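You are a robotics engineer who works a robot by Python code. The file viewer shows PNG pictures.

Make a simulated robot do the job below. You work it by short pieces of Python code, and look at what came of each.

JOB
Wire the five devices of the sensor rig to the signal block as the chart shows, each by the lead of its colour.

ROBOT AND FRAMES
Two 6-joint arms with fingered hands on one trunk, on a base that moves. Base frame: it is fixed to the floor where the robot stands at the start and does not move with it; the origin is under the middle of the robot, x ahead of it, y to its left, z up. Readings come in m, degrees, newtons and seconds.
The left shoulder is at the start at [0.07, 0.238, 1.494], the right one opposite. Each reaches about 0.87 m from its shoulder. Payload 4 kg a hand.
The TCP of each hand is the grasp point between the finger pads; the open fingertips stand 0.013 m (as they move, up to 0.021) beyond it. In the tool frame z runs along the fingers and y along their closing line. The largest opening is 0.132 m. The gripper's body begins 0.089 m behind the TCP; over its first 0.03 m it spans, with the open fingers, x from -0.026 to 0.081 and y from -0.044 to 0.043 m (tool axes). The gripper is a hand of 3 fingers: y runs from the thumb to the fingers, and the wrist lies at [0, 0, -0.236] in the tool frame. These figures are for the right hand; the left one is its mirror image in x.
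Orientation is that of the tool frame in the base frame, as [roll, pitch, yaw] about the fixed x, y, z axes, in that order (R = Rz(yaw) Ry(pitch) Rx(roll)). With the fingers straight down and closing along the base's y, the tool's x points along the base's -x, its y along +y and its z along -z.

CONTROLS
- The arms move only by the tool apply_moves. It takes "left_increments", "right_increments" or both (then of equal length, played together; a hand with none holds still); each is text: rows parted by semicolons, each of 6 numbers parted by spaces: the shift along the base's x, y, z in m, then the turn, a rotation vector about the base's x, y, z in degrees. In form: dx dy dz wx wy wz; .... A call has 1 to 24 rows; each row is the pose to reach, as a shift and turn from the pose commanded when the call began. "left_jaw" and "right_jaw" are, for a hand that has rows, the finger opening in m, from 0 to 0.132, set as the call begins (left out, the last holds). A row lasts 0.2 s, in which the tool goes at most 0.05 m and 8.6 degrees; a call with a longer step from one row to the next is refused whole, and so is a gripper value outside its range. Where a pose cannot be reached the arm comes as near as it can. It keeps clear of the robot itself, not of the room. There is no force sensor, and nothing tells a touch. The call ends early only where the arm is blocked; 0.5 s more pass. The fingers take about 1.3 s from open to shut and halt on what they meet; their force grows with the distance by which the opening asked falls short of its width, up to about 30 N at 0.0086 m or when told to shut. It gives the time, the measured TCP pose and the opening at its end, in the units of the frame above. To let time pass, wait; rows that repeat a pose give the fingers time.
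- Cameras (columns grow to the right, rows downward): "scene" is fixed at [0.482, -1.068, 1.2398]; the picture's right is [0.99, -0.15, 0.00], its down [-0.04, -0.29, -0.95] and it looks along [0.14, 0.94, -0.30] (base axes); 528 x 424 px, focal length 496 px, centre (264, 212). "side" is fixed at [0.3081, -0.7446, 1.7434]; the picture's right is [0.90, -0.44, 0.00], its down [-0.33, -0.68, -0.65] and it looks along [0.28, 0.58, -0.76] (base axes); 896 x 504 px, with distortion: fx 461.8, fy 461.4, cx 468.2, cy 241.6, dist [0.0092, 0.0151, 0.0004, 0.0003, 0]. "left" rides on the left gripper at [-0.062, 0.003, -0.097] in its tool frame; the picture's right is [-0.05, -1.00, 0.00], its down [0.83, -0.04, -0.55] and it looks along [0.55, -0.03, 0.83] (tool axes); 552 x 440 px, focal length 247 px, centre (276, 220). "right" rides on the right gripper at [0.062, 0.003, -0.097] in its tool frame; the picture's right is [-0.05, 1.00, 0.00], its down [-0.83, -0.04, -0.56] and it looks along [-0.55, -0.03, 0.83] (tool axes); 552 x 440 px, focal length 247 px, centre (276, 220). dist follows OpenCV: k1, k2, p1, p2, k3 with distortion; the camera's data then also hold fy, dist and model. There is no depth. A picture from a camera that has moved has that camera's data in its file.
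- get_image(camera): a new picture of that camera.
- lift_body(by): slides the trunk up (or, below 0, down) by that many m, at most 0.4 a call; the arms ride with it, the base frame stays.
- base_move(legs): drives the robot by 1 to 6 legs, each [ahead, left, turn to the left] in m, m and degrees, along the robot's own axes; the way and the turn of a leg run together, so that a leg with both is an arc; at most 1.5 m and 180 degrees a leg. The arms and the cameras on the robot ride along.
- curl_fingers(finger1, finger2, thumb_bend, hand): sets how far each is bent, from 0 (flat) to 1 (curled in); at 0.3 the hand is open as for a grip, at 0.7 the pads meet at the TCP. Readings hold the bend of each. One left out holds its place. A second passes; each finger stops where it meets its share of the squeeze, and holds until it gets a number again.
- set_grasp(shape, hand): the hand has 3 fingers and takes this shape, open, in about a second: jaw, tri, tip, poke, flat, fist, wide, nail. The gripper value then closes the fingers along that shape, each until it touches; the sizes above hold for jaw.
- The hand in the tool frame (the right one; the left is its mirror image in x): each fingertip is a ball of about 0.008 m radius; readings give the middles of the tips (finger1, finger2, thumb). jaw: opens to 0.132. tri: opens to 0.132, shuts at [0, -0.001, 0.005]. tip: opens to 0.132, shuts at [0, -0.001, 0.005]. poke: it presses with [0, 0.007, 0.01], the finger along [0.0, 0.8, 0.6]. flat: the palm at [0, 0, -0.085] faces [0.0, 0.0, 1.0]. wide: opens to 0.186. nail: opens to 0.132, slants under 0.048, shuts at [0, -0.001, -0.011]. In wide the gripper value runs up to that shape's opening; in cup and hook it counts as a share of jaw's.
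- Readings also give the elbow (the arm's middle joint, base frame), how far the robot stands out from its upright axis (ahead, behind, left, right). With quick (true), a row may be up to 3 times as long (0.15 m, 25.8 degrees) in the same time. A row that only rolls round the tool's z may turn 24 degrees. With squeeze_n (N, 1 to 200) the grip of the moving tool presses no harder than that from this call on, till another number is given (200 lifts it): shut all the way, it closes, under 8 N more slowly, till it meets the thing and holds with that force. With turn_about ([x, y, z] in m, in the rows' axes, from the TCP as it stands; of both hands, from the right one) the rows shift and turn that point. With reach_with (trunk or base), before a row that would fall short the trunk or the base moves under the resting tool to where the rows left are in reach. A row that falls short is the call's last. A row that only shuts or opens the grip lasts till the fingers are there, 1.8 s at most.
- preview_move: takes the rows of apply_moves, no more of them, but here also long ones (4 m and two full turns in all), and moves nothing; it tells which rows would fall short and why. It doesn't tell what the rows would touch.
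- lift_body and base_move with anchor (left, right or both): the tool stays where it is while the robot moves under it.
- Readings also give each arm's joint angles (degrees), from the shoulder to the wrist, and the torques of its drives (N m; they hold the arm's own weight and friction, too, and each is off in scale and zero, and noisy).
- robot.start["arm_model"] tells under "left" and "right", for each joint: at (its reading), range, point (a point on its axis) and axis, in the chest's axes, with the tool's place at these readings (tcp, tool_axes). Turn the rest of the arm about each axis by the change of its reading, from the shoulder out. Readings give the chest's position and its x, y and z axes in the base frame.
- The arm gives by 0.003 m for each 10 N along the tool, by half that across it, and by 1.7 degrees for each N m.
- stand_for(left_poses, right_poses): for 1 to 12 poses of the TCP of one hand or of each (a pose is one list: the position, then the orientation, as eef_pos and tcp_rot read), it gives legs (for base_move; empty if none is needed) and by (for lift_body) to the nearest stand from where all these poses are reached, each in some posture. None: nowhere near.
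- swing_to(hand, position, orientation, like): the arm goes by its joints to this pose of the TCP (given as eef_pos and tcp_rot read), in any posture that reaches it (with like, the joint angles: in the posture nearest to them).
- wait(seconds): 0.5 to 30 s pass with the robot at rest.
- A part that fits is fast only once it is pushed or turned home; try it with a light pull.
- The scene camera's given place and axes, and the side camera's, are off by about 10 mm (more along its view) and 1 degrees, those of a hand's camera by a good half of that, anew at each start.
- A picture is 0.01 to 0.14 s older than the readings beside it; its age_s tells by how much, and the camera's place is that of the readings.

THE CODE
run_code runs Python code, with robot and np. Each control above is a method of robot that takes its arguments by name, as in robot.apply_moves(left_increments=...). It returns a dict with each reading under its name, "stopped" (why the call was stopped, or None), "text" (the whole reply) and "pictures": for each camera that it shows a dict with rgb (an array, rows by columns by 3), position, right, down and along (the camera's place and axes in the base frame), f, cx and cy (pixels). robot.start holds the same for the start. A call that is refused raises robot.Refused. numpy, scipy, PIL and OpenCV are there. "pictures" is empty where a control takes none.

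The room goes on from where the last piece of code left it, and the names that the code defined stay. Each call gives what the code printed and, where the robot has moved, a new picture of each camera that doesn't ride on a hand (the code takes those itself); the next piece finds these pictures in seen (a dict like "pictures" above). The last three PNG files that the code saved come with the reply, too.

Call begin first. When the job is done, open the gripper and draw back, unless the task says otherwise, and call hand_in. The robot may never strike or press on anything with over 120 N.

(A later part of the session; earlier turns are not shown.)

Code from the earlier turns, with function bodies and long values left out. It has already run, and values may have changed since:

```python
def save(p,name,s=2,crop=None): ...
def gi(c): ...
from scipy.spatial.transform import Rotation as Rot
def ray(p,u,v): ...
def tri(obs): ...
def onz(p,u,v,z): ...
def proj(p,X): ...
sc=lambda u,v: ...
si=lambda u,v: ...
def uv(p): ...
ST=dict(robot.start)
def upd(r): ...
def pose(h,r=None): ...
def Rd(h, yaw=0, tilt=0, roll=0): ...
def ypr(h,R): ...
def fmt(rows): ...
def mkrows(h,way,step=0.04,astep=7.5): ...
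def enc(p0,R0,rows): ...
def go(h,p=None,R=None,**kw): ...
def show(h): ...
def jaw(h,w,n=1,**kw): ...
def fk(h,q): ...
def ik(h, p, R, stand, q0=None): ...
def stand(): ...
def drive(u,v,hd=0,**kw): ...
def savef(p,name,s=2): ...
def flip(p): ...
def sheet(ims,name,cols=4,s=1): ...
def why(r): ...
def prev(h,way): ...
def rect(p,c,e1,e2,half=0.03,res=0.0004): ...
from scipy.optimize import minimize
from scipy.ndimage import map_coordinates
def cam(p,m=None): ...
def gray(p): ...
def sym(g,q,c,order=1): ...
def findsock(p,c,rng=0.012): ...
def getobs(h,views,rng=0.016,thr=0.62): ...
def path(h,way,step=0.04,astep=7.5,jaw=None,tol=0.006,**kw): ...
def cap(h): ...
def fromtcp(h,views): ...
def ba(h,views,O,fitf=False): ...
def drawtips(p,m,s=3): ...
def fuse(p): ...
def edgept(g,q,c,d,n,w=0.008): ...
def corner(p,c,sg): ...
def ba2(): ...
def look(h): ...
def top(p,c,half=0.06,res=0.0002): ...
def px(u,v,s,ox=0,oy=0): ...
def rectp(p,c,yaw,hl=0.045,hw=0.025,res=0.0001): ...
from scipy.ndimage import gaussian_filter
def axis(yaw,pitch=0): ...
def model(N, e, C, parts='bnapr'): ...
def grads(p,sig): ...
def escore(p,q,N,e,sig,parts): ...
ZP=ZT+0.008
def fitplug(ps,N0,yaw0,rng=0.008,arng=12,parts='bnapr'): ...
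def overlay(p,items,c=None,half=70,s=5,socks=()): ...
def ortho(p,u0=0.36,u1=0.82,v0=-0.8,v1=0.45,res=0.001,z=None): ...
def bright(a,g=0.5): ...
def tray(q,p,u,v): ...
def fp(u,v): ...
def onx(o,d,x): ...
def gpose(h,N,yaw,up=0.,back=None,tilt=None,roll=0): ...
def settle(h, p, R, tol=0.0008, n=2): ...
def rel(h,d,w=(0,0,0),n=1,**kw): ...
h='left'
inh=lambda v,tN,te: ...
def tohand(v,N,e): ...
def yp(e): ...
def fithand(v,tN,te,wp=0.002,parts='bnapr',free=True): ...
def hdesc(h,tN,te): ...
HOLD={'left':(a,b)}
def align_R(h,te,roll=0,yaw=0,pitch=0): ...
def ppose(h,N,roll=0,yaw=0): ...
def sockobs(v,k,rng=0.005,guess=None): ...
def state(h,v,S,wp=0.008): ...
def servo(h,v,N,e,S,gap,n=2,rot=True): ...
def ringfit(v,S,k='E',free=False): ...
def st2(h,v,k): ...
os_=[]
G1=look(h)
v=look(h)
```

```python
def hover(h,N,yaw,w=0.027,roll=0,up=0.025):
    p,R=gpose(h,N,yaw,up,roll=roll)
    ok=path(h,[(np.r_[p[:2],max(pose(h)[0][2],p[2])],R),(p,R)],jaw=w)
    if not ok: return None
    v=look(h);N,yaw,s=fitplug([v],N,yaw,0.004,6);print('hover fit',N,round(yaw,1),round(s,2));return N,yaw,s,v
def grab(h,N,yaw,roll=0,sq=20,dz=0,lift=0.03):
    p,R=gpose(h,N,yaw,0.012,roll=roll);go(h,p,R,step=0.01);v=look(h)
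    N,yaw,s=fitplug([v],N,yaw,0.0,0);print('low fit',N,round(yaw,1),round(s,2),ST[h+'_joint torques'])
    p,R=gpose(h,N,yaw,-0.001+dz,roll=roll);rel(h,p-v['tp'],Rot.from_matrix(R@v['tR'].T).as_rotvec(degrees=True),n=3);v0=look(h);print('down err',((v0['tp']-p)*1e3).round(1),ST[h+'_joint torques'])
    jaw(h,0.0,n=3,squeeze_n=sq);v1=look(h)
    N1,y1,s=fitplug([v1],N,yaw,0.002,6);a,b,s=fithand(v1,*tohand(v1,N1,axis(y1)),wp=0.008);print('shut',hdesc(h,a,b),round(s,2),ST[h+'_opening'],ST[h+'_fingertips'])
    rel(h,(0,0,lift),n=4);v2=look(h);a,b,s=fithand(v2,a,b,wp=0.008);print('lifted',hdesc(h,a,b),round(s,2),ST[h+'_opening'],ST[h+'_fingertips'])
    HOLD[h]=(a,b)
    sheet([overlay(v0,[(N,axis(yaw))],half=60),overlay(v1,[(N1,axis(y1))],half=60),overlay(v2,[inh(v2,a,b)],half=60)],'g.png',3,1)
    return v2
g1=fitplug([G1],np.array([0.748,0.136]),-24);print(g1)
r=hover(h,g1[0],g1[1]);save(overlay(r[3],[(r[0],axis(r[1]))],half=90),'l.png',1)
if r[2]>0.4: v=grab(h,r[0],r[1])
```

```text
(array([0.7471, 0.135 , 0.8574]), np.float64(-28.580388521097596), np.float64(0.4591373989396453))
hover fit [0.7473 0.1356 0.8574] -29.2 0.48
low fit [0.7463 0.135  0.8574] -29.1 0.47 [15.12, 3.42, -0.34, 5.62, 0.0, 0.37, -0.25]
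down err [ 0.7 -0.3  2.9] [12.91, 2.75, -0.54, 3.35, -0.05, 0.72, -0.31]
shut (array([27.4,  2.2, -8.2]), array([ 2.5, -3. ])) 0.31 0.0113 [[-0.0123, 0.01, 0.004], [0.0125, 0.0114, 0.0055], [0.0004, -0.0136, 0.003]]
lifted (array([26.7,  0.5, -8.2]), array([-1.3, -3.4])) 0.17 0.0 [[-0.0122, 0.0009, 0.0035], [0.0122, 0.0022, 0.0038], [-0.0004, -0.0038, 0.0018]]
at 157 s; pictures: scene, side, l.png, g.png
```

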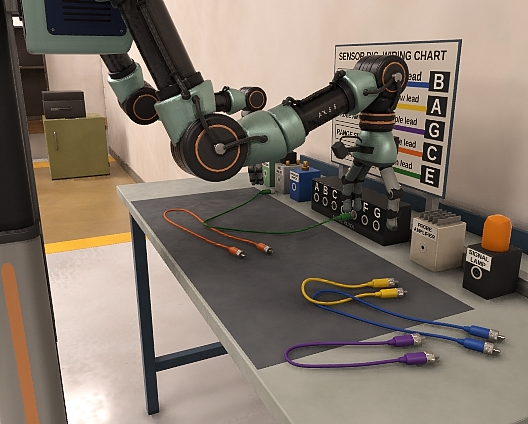

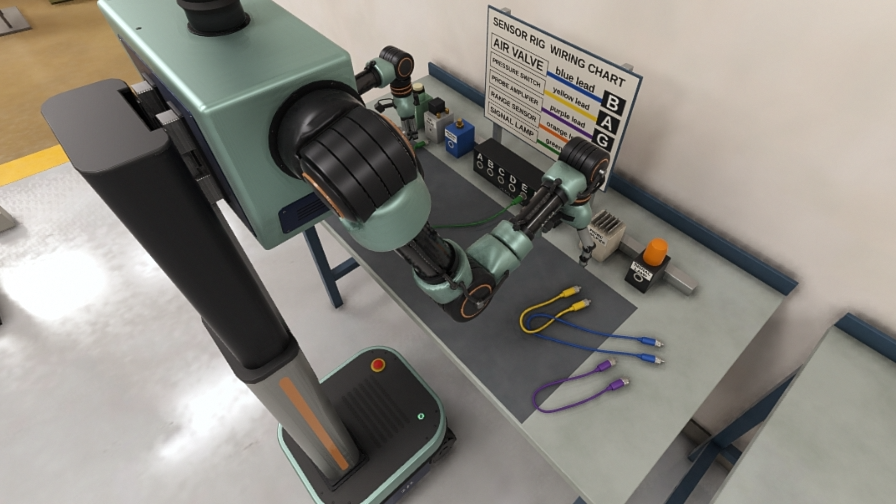

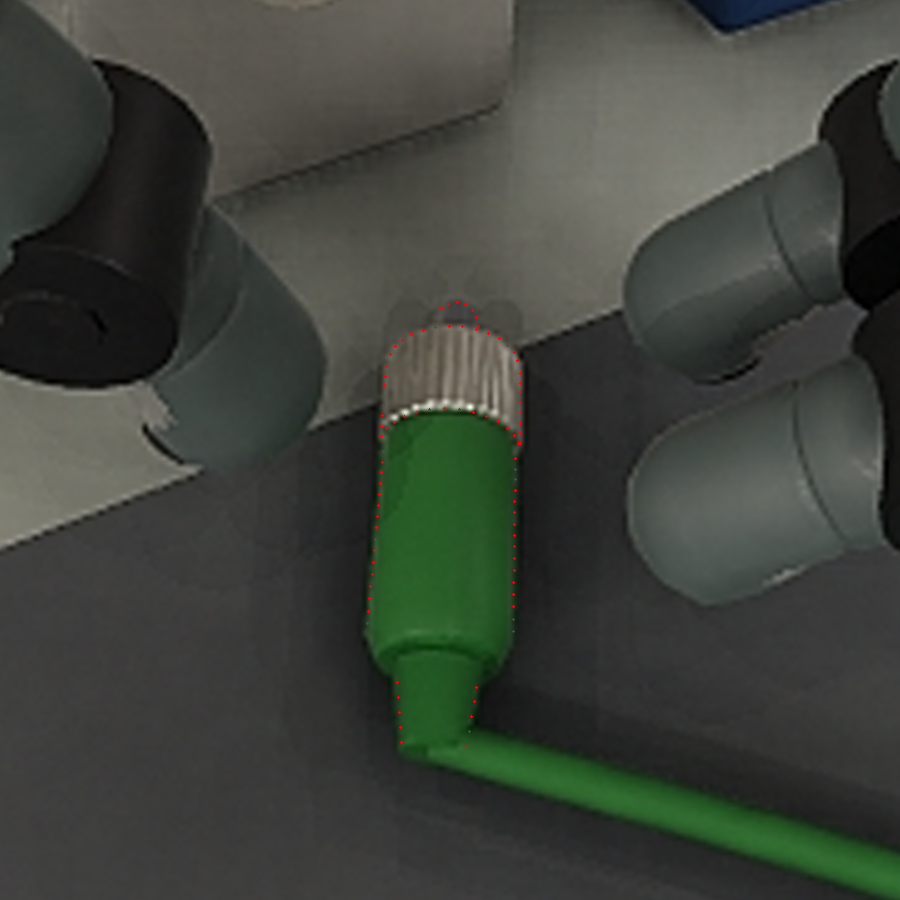

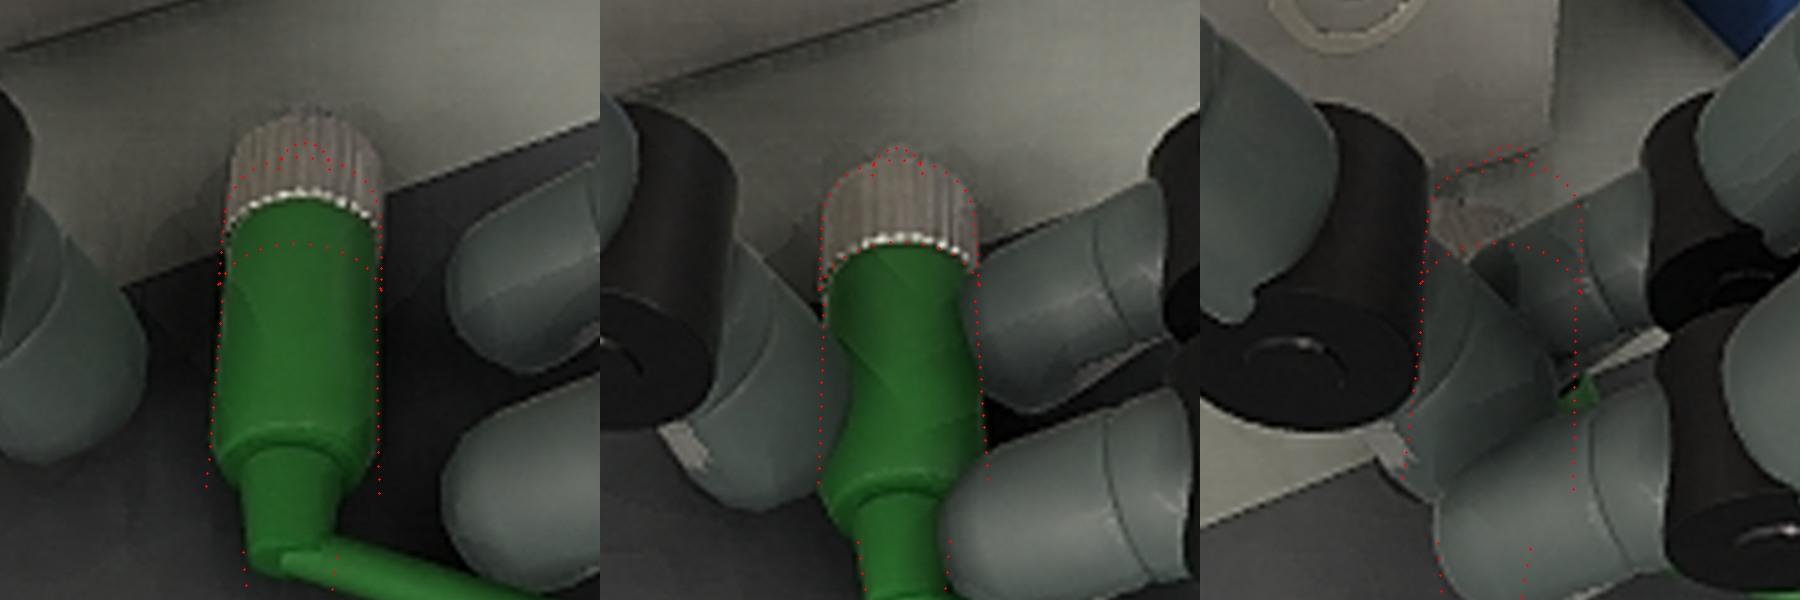

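```python
TILT=2.5;BACK=0.0225
rel(h,(-0.01,0.005,0.02),n=2);jaw(h,0.05,n=2);v=look(h);upd(robot.wait(seconds=2));vb=look(h)
a=fitplug([v],np.array([0.753,0.132]),-27);b=fitplug([vb],a[0],a[1],0.004,6);print(a,b)
save(flip(vb),'l.png',2);save(overlay(vb,[(b[0],axis(b[1]))],half=90),'l2.png',1)
```

```text
(array([0.7619, 0.1288, 0.8574]), np.float64(-8.169104746014128), np.float64(0.3295650634316569)) (array([0.762 , 0.1287, 0.8574]), np.float64(-8.466866197048283), np.float64(0.3331311747118114))
at 164 s; pictures: scene, side, l.png, l2.png
```

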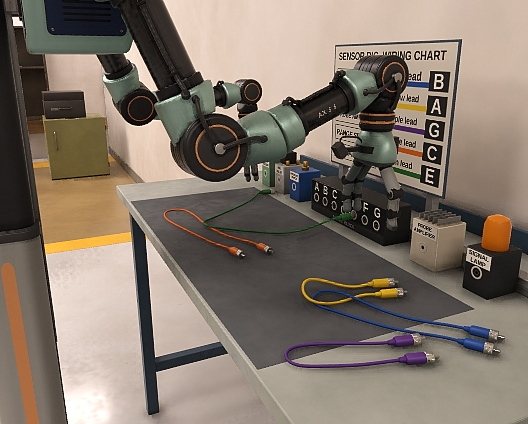

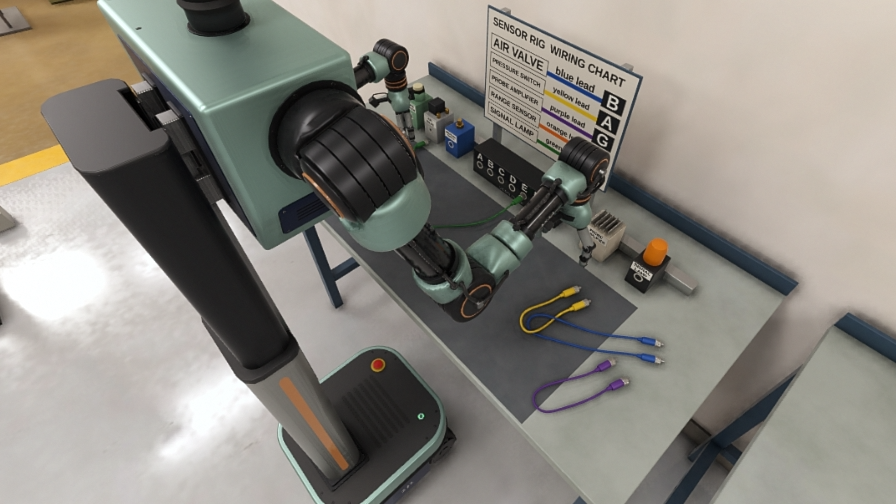

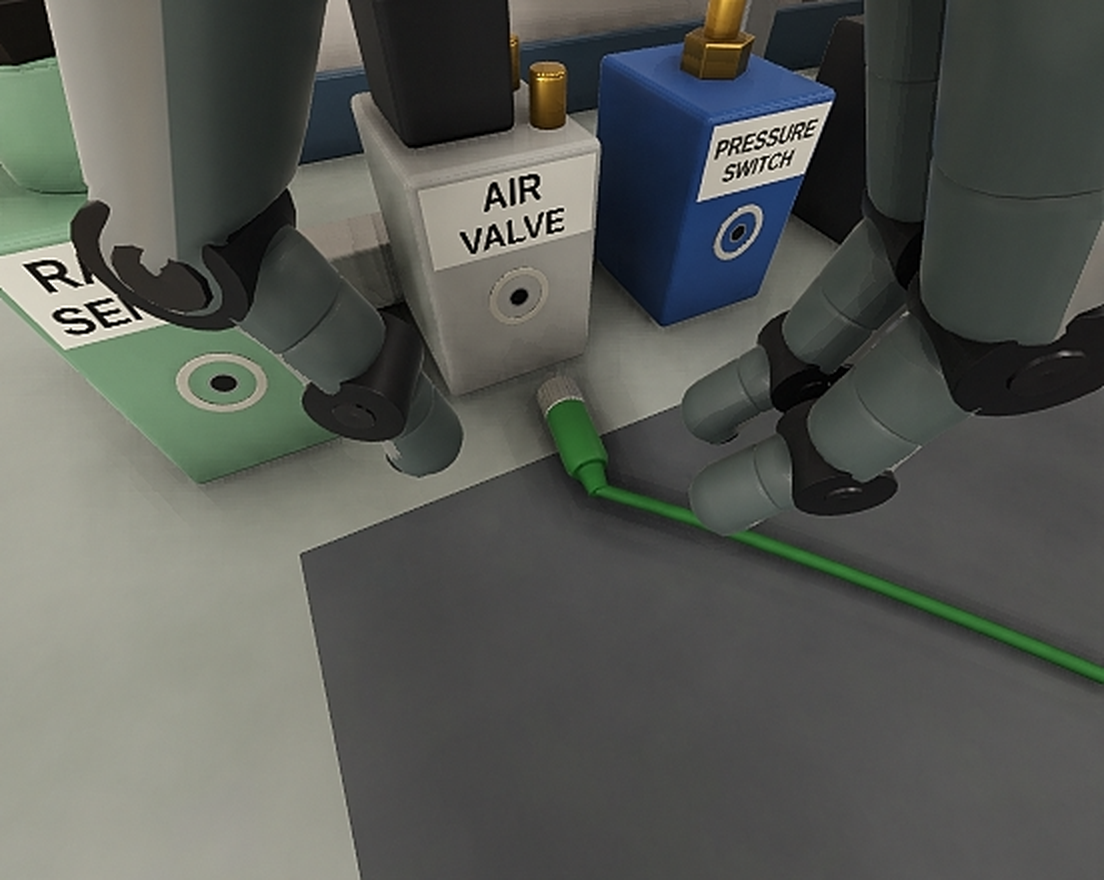

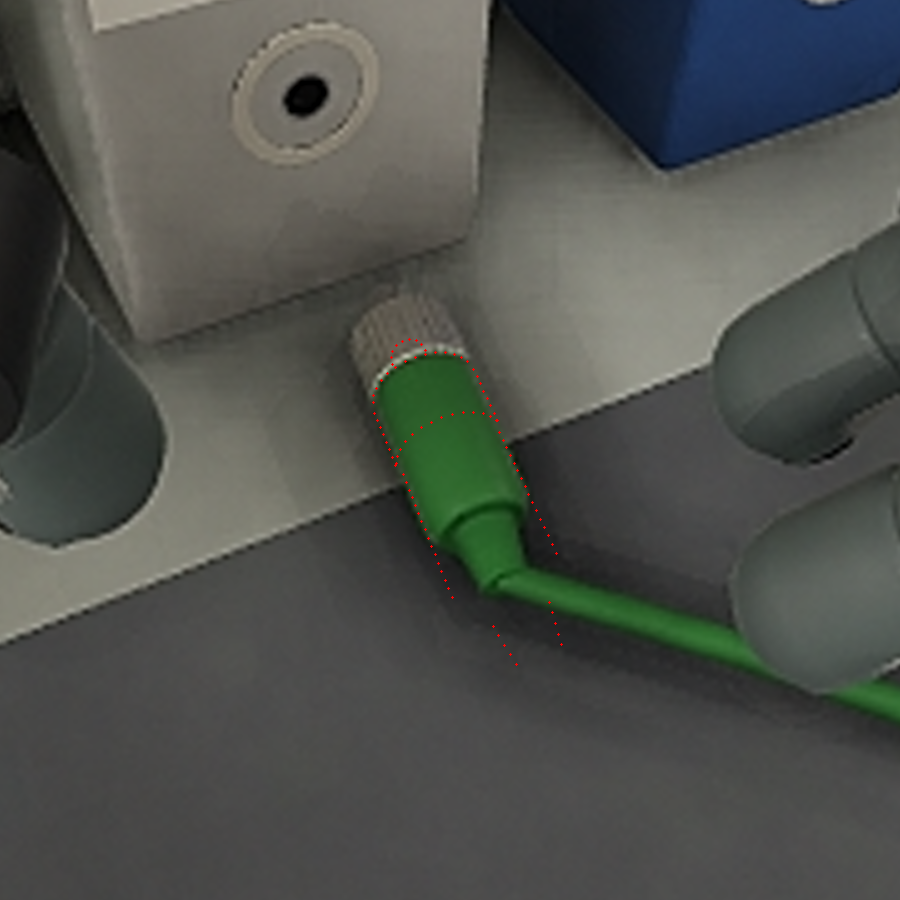

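```python
def satmap(p):
    if 'sat' not in p:
        a=gaussian_filter(p['rgb'].astype(float),(0.8,0.8,0));p['sat']=np.clip(((a.max(2)-a.min(2))/(a.max(2)+12)-0.22)/0.18,0,1)
    return p['sat']
def cscore(p,q,N,e):
    w=q['position']-N;w=w-(w@e)*e;w/=np.linalg.norm(w)
    s=np.array([-3,-6,-9,-15,-19,-24,-29,-33])[:,None]*1e-3;m=proj(q,N+s*e+0.0077*w)
    v=map_coordinates(satmap(p),[m[:,1]-.5,m[:,0]-.5],order=1);return 0.1*(v[3:].mean()-v[:3].mean()-1)
def fitplug(ps,N0,yaw0,rng=0.008,arng=12,parts='bnapr'):
    qs=[cam(p) for p in ps]
    def f(x,s):
        N,e=np.r_[N0[:2]+x[:2]*1e-3,ZP],axis(yaw0+x[2]);return -sum(escore(p,q,N,e,s,parts)+2*cscore(p,q,N,e) for p,q in zip(ps,qs))/len(ps)
    g=np.arange(-rng*1e3,rng*1e3+.1,2)
    c=sorted([(f(np.array([a,b,y]),1.5),a,b,y) for a in g for b in g for y in np.arange(-arng,arng+.1,6)])[:4];best=None
    for cc in c:
        x=np.array(cc[1:])
        for s in(1.5,0.8): r=minimize(f,x,args=(s,),method='Nelder-Mead',options=dict(initial_simplex=x+np.vstack([np.zeros(3),np.diag([.7,.7,2])]),xatol=.03,fatol=1e-4));x=r.x
        if best is None or r.fun<best.fun: best=r
    x=best.x;return np.r_[N0[:2]+x[:2]*1e-3,ZP],yaw0+x[2],-best.fun
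def grab(h,N,yaw,roll=0,sq=20,dz=0.0005,lift=0.03):
    p,R=gpose(h,N,yaw,0.012,roll=roll);go(h,p,R,step=0.01);v=look(h)
    N,yaw,s=fitplug([v],N,yaw,0.004,0);print('low fit',N,round(yaw,1),round(s,2),ST[h+'_joint torques'])
    for i in range(3):
        p,R=gpose(h,N,yaw,dz,roll=roll);d=p-v['tp']
        if i: rel(h,(d[0],d[1],0.003),Rot.from_matrix(R@v['tR'].T).as_rotvec(degrees=True),n=2);rel(h,(0,0,-0.003),n=2)
        else: rel(h,d,Rot.from_matrix(R@v['tR'].T).as_rotvec(degrees=True),n=4)
        v=look(h);N,yaw,s=fitplug([v],N,yaw,0.006,6);t=hdesc(h,*tohand(v,N,axis(yaw)))
        print('down err',((v['tp']-p)*1e3).round(1),'plug',t,round(s,2),ST[h+'_joint torques'])
        if 20.6<t[0][0]<24.2 and abs(t[0][1])<2.8 and abs(t[1][0])<6: break
    else:
        save(overlay(v,[(N,axis(yaw))]),'g.png',1);print('not closing');return None
    v0=v;jaw(h,0.0,n=3,squeeze_n=sq);v1=look(h)
    N1,y1,s=fitplug([v1],N,yaw,0.002,6);a,b,s=fithand(v1,*tohand(v1,N1,axis(y1)),wp=0.008);print('shut',hdesc(h,a,b),round(s,2),ST[h+'_opening'],ST[h+'_fingertips'])
    rel(h,(0,0,lift),n=4);v2=look(h);a,b,s=fithand(v2,a,b,wp=0.008);print('lifted',hdesc(h,a,b),round(s,2),ST[h+'_opening'],ST[h+'_fingertips'])
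    HOLD[h]=(a,b)
    sheet([overlay(v0,[(N,axis(yaw))],half=60),overlay(v1,[(N1,axis(y1))],half=60),overlay(v2,[inh(v2,a,b)],half=60)],'g.png',3,1)
    return v2
b=fitplug([vb],np.array([0.768,0.128]),-8,0.01);print(b)
r=hover(h,b[0],b[1]);save(overlay(r[3],[(r[0],axis(r[1]))],half=90),'l.png',1)
if r[2]>0.3: v=grab(h,r[0],r[1])
```

```text
(array([0.7734, 0.1269, 0.8574]), np.float64(-8.9603096238666), np.float64(0.41860661230299784))
hover fit [0.7728 0.1266 0.8574] -8.8 0.46
low fit [0.7735 0.127  0.8574] -8.9 0.42 [16.59, 2.25, -0.4, 5.85, -0.02, 0.39, -0.26]
down err [-0.2 -0.9  1.4] plug (array([21.7,  1.1, -8.7]), array([-0. , -2.5])) 0.45 [15.14, 1.71, -0.59, 4.65, -0.08, 0.6, -0.23]
shut (array([21.3,  1. , -8.3]), array([ 2.6, -1.2])) 0.33 0.0099 [[-0.0115, 0.0129, 0.0048], [0.0121, 0.0129, 0.0051], [-0.0004, -0.0133, 0.004]]
lifted (array([21.3,  0.9, -8.4]), array([ 2.2, -1.3])) 0.3 0.0097 [[-0.0115, 0.0129, 0.0048], [0.0121, 0.0129, 0.0051], [-0.0004, -0.0133, 0.004]]
at 172 s; pictures: scene, side, l.png, g.png
```

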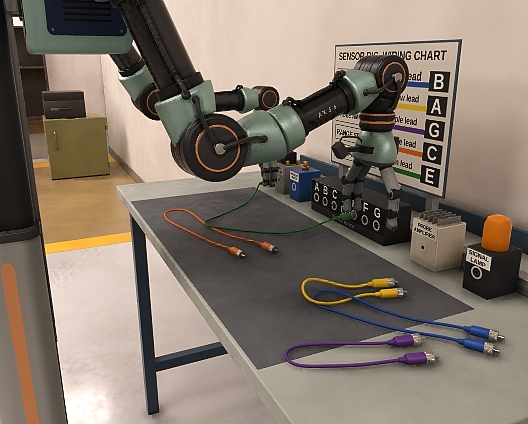

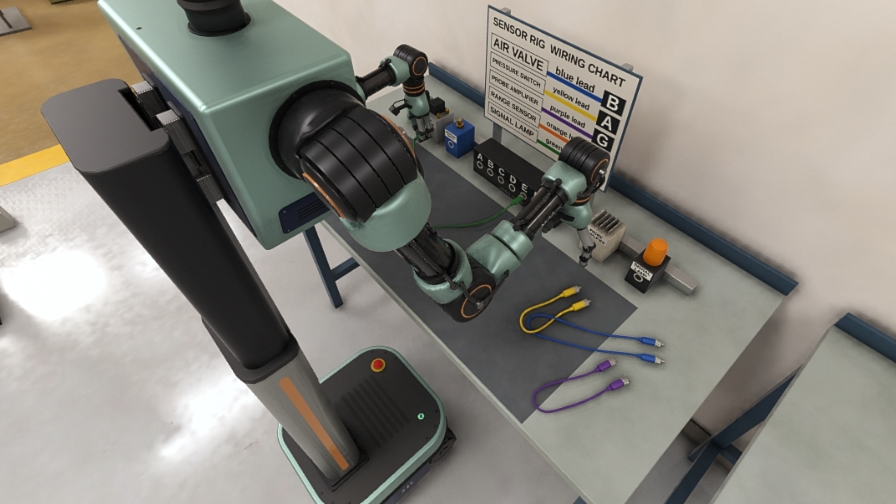

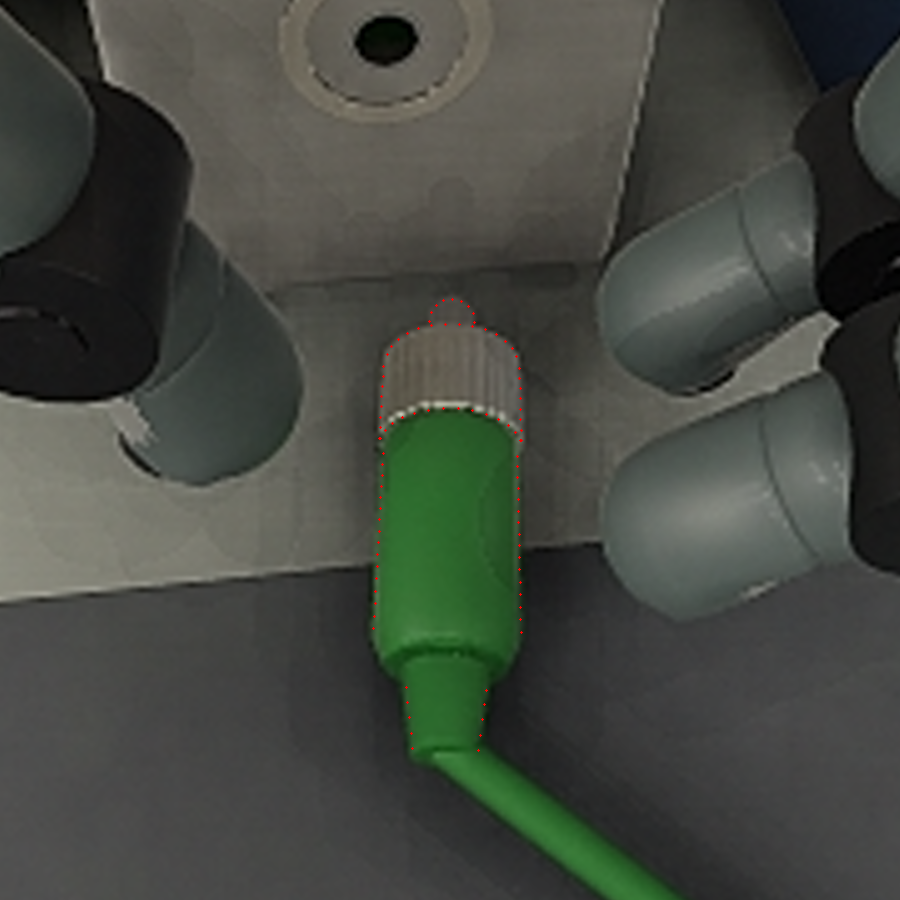

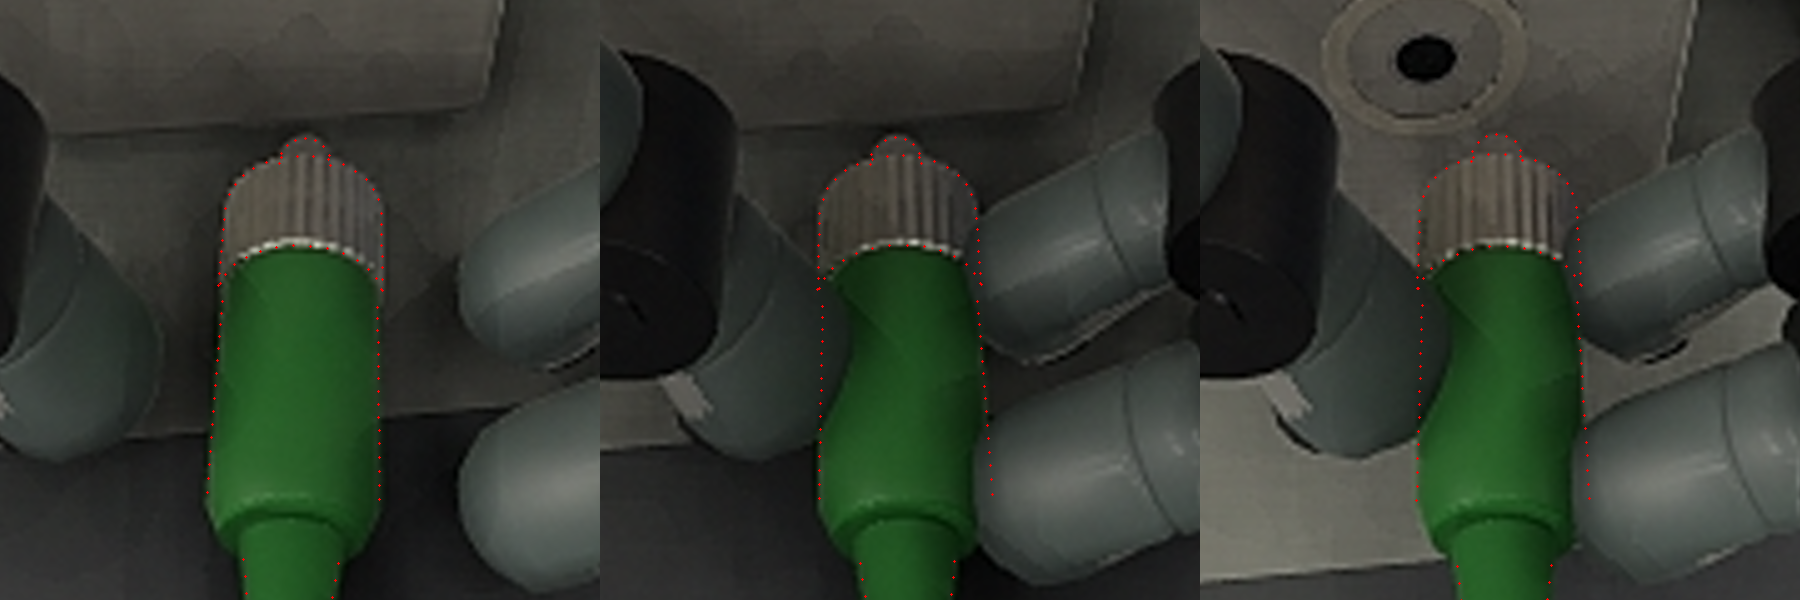

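```python
go(h,(0.70,0.08,0.965),Rd(h,-8,3),step=0.02)
upd(robot.lift_body(by=0.07));a=gi('scene')
drive(0.17,-0.42,0);b=gi('scene')
drive(0.15,-0.46,-22);c=gi('scene');show('left');show('right')
sheet([x['rgb'][140:400,120:528] for x in(a,b,c)],'sc.png',1,2.4)
```

```text
stand [ 0.1684 -0.4176 -0.1422  1.4848]
stand [  0.1418  -0.4552 -21.9422   1.4851]
left [ 0.721  -0.3861  1.036 ] [-29.7   2.6   0.4] open 0.0104 q [16.8, 7.7, 0.0, 94.0, 7.9, -107.9, -97.3] t 183.7
right [ 0.4924 -0.8878  1.0412] [-21.8  -0.2  -0. ] open 0.1001 q [14.9, 5.9, 0.0, 97.8, 6.1, -112.8, -89.2] t 183.7
at 184 s; pictures: scene, side, sc.png
```

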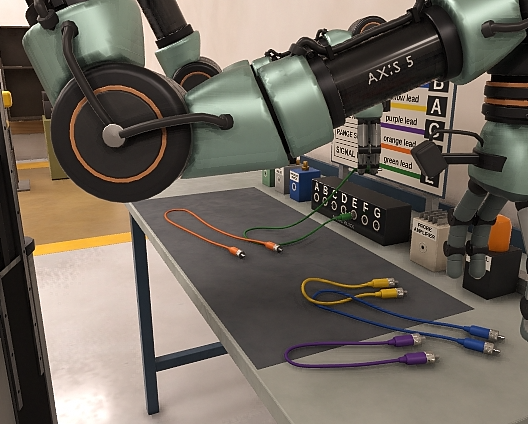

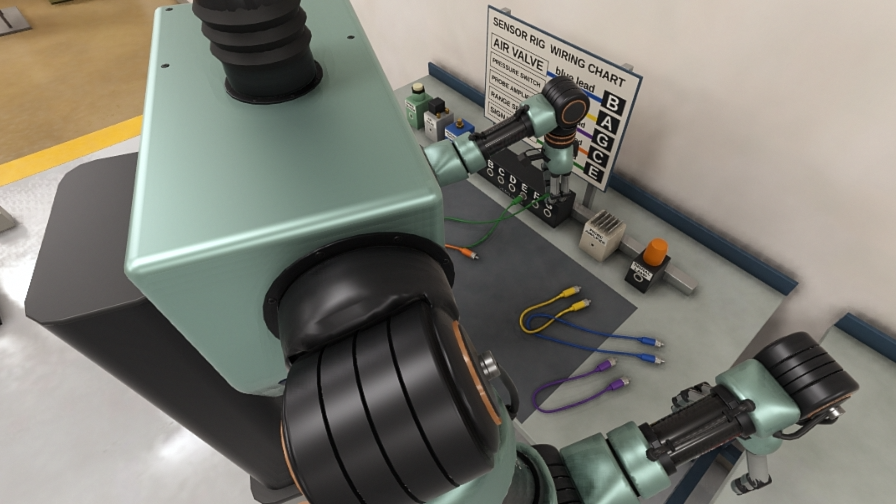

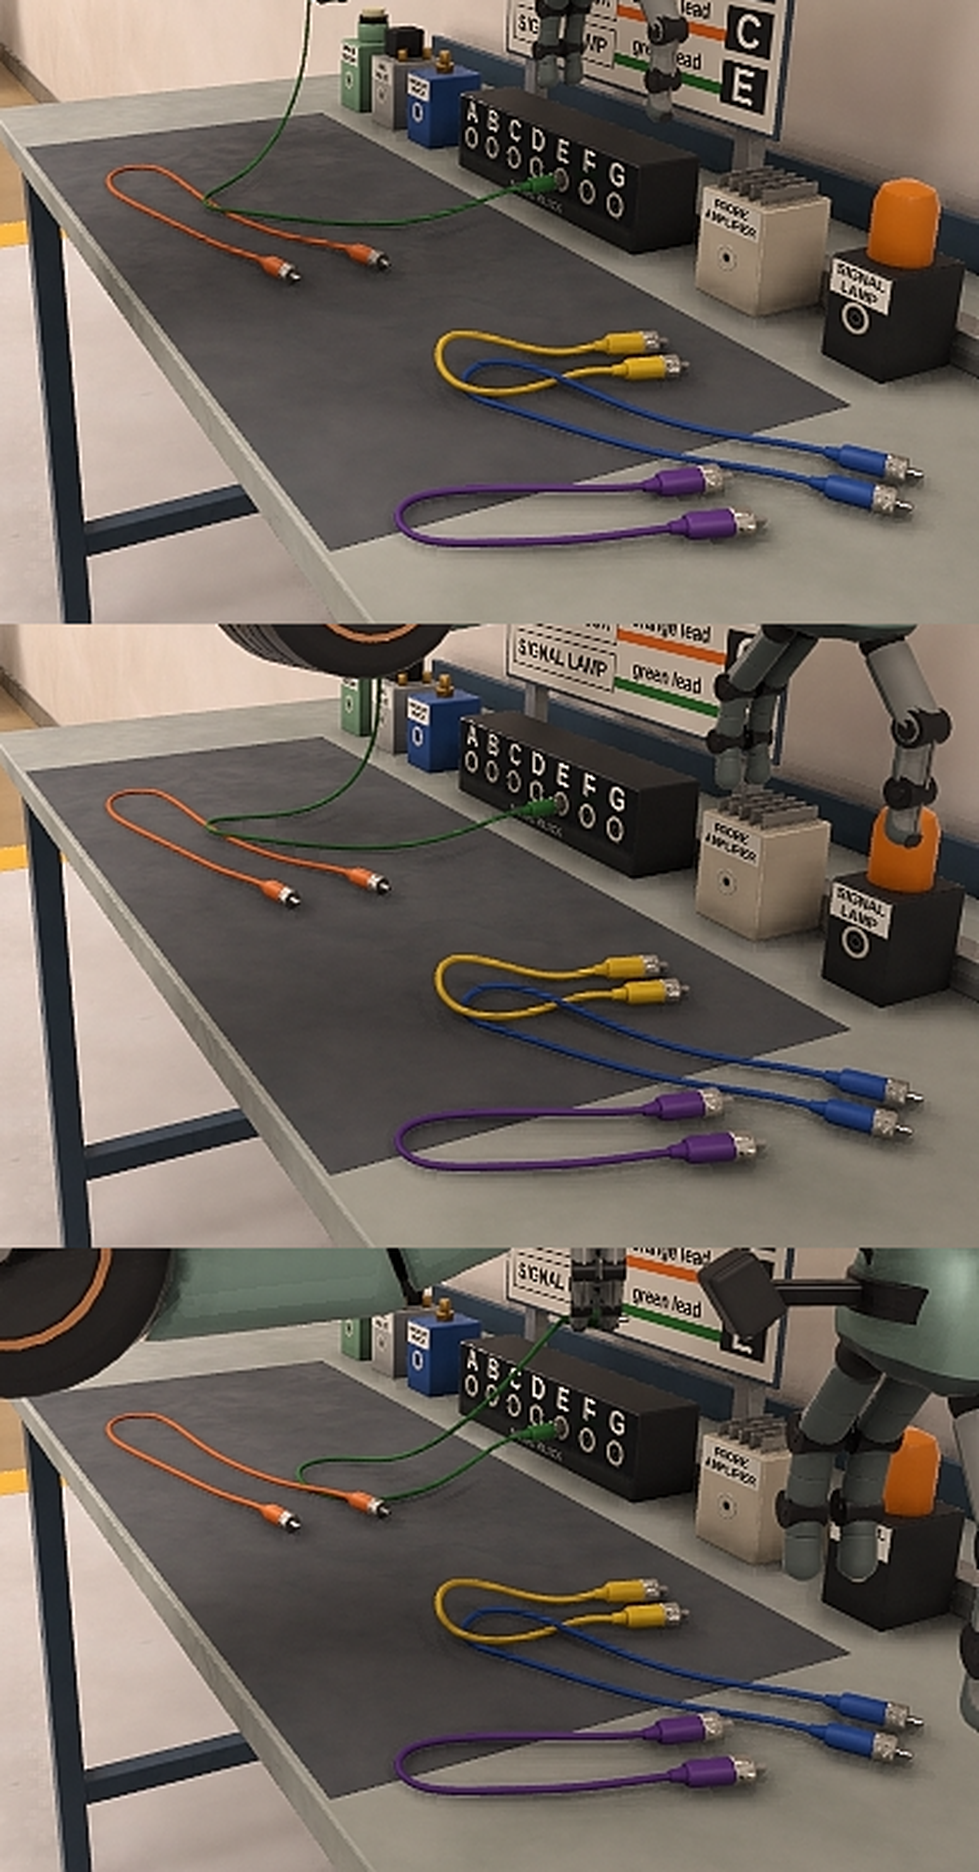

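```python
p=(0.72,-0.52,1.07);R=Rd(h,-25,12);print(ik(h,p,R,stand()))
go(h,p,R,step=0.02);a=gi('scene');b=gi('side');v=look(h)
save(a,'sc.png',3,(120,120,528,400));save(b,'si.png',3,(400,130,700,400));show(h)
```

```text
(array([  21.,  -14.,    0.,   91.,  -13., -101.,  -93.]), np.float64(0.0), array([ 0.4 , -0.38,  1.21]))
short by 0.025043810062713192 ["left hand out of reach, approached as far as the arm can: row 6 (row 6: the arm would meet the robot's body; short by 0.004 m and 0.0 degrees)", "left joints allow a turn about the tool's z of: [70.0, -260.0]"]
left [ 0.7219 -0.4958  1.0627] [-26.   10.3   0.2] open 0.0104 q [19.7, -10.0, 0.0, 93.9, -9.6, -103.0, -94.6] t 186.5
at 187 s; pictures: scene, side, sc.png, si.png
```

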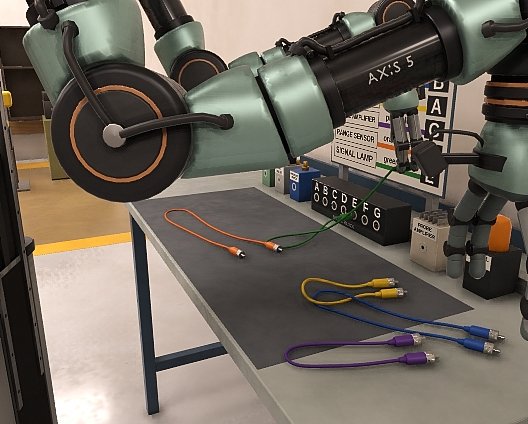

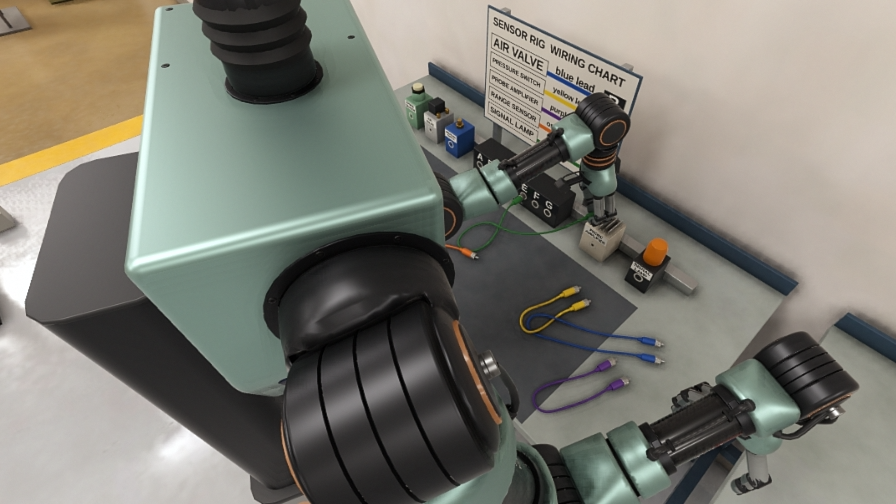

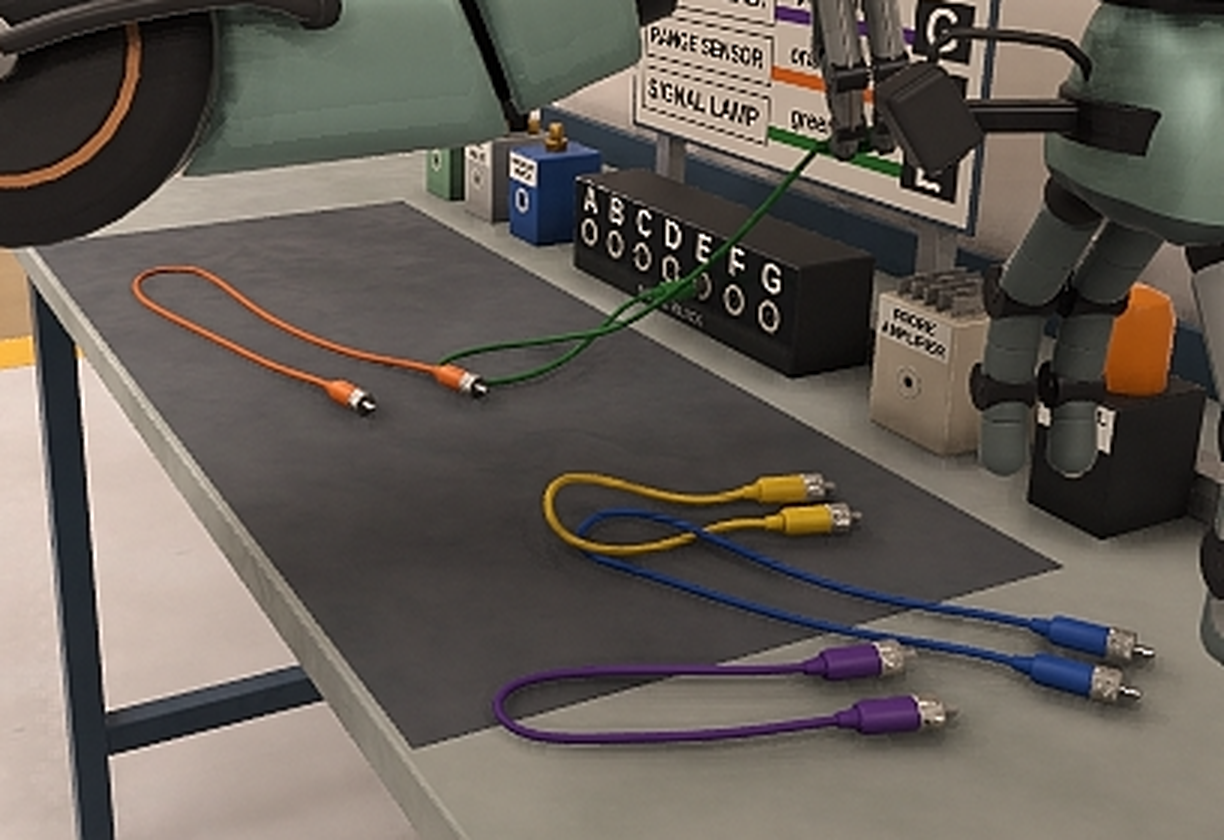

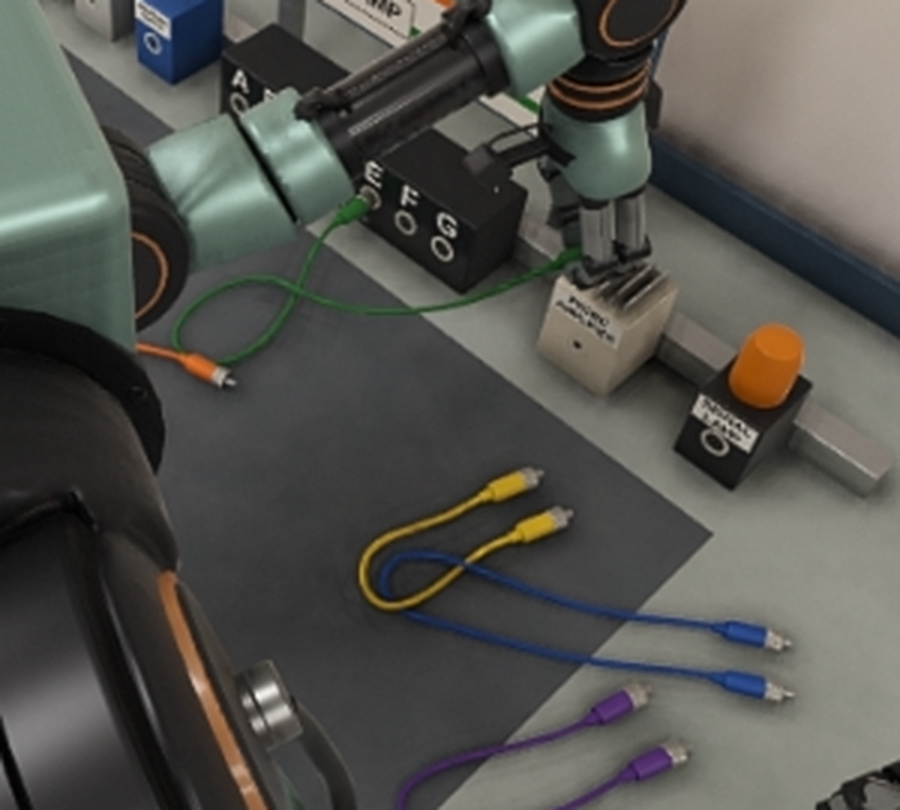

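```python
upd(robot.base_move(legs=[[0,0,-11]]));a=gi('side');upd(robot.base_move(legs=[[0,0,-11]]));b=gi('side');show(h);print(stand())
sheet([x['rgb'][130:400,400:730] for x in(a,b)],'si.png',2,3)
```

```text
left [ 0.6649 -0.7081  1.0624] [-47.9  10.4   0.2] open 0.0104 q [19.7, -10.0, 0.0, 93.9, -9.6, -102.9, -94.5] t 189.2
(np.float64(0.1437837942783497), np.float64(-0.45650072344183773), np.float64(-43.742187299586355), 1.4852)
at 189 s; pictures: scene, side, si.png
```

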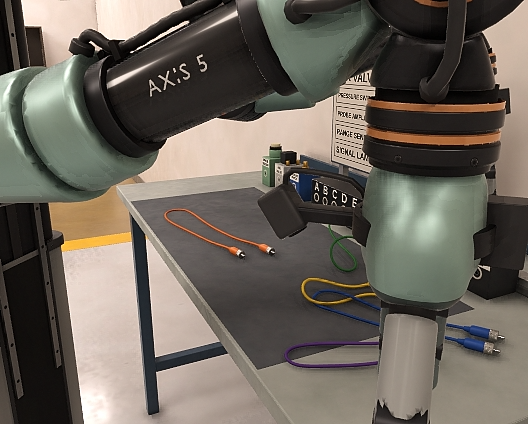

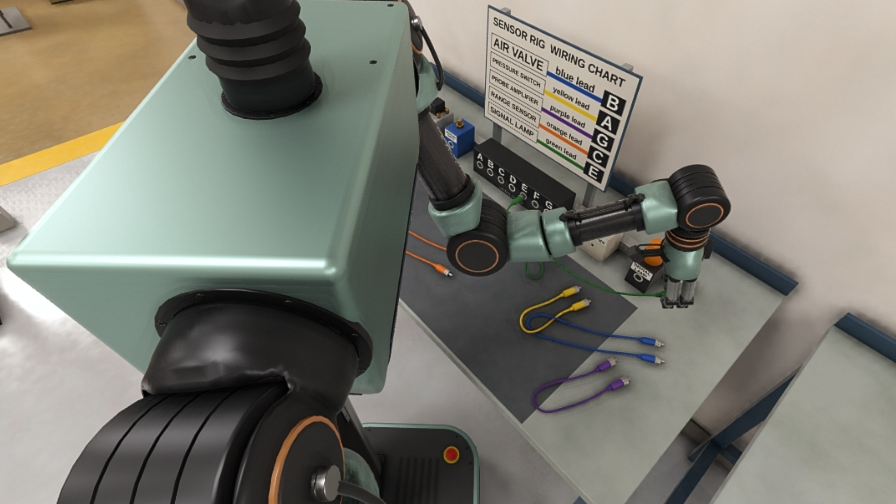

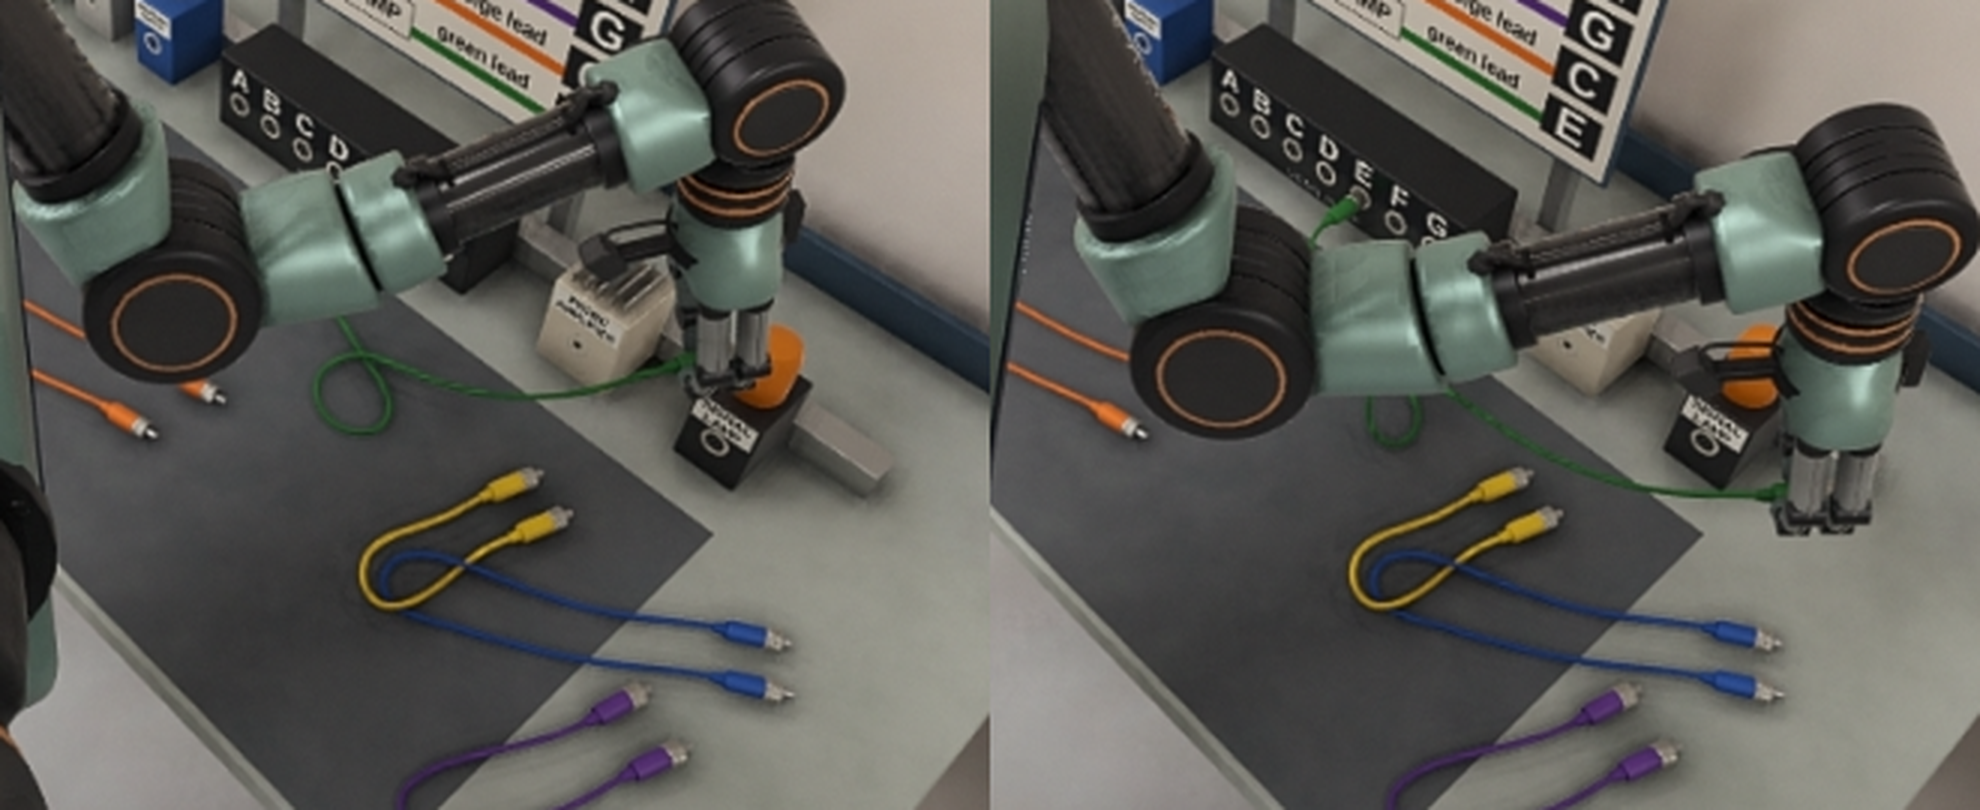

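```python
upd(robot.base_move(legs=[[0,0,18]]));upd(robot.lift_body(by=-0.07));show(h);a=gi('side')
p,R=gpose(h,np.array([0.75,-0.44,ZP]),-15,0.05);print(ik(h,p,R,stand()))
go(h,p,R,step=0.02);b=gi('side');v=look(h)
sheet([x['rgb'][130:400,400:730] for x in(a,b)],'si.png',2,3);save(gi('scene'),'sc.png',3,(120,160,528,400))
```

```text
left [ 0.7162 -0.5376  0.9931] [-30.1  10.5   0.4] open 0.0104 q [19.5, -9.9, 0.0, 93.7, -9.5, -102.6, -94.5] t 192.4
(array([ 17.,   5.,   0.,  83.,   4., -98., -80.]), np.float64(0.0), array([ 0.43, -0.3 ,  1.12]))
at 195 s; pictures: scene, side, si.png, sc.png
```

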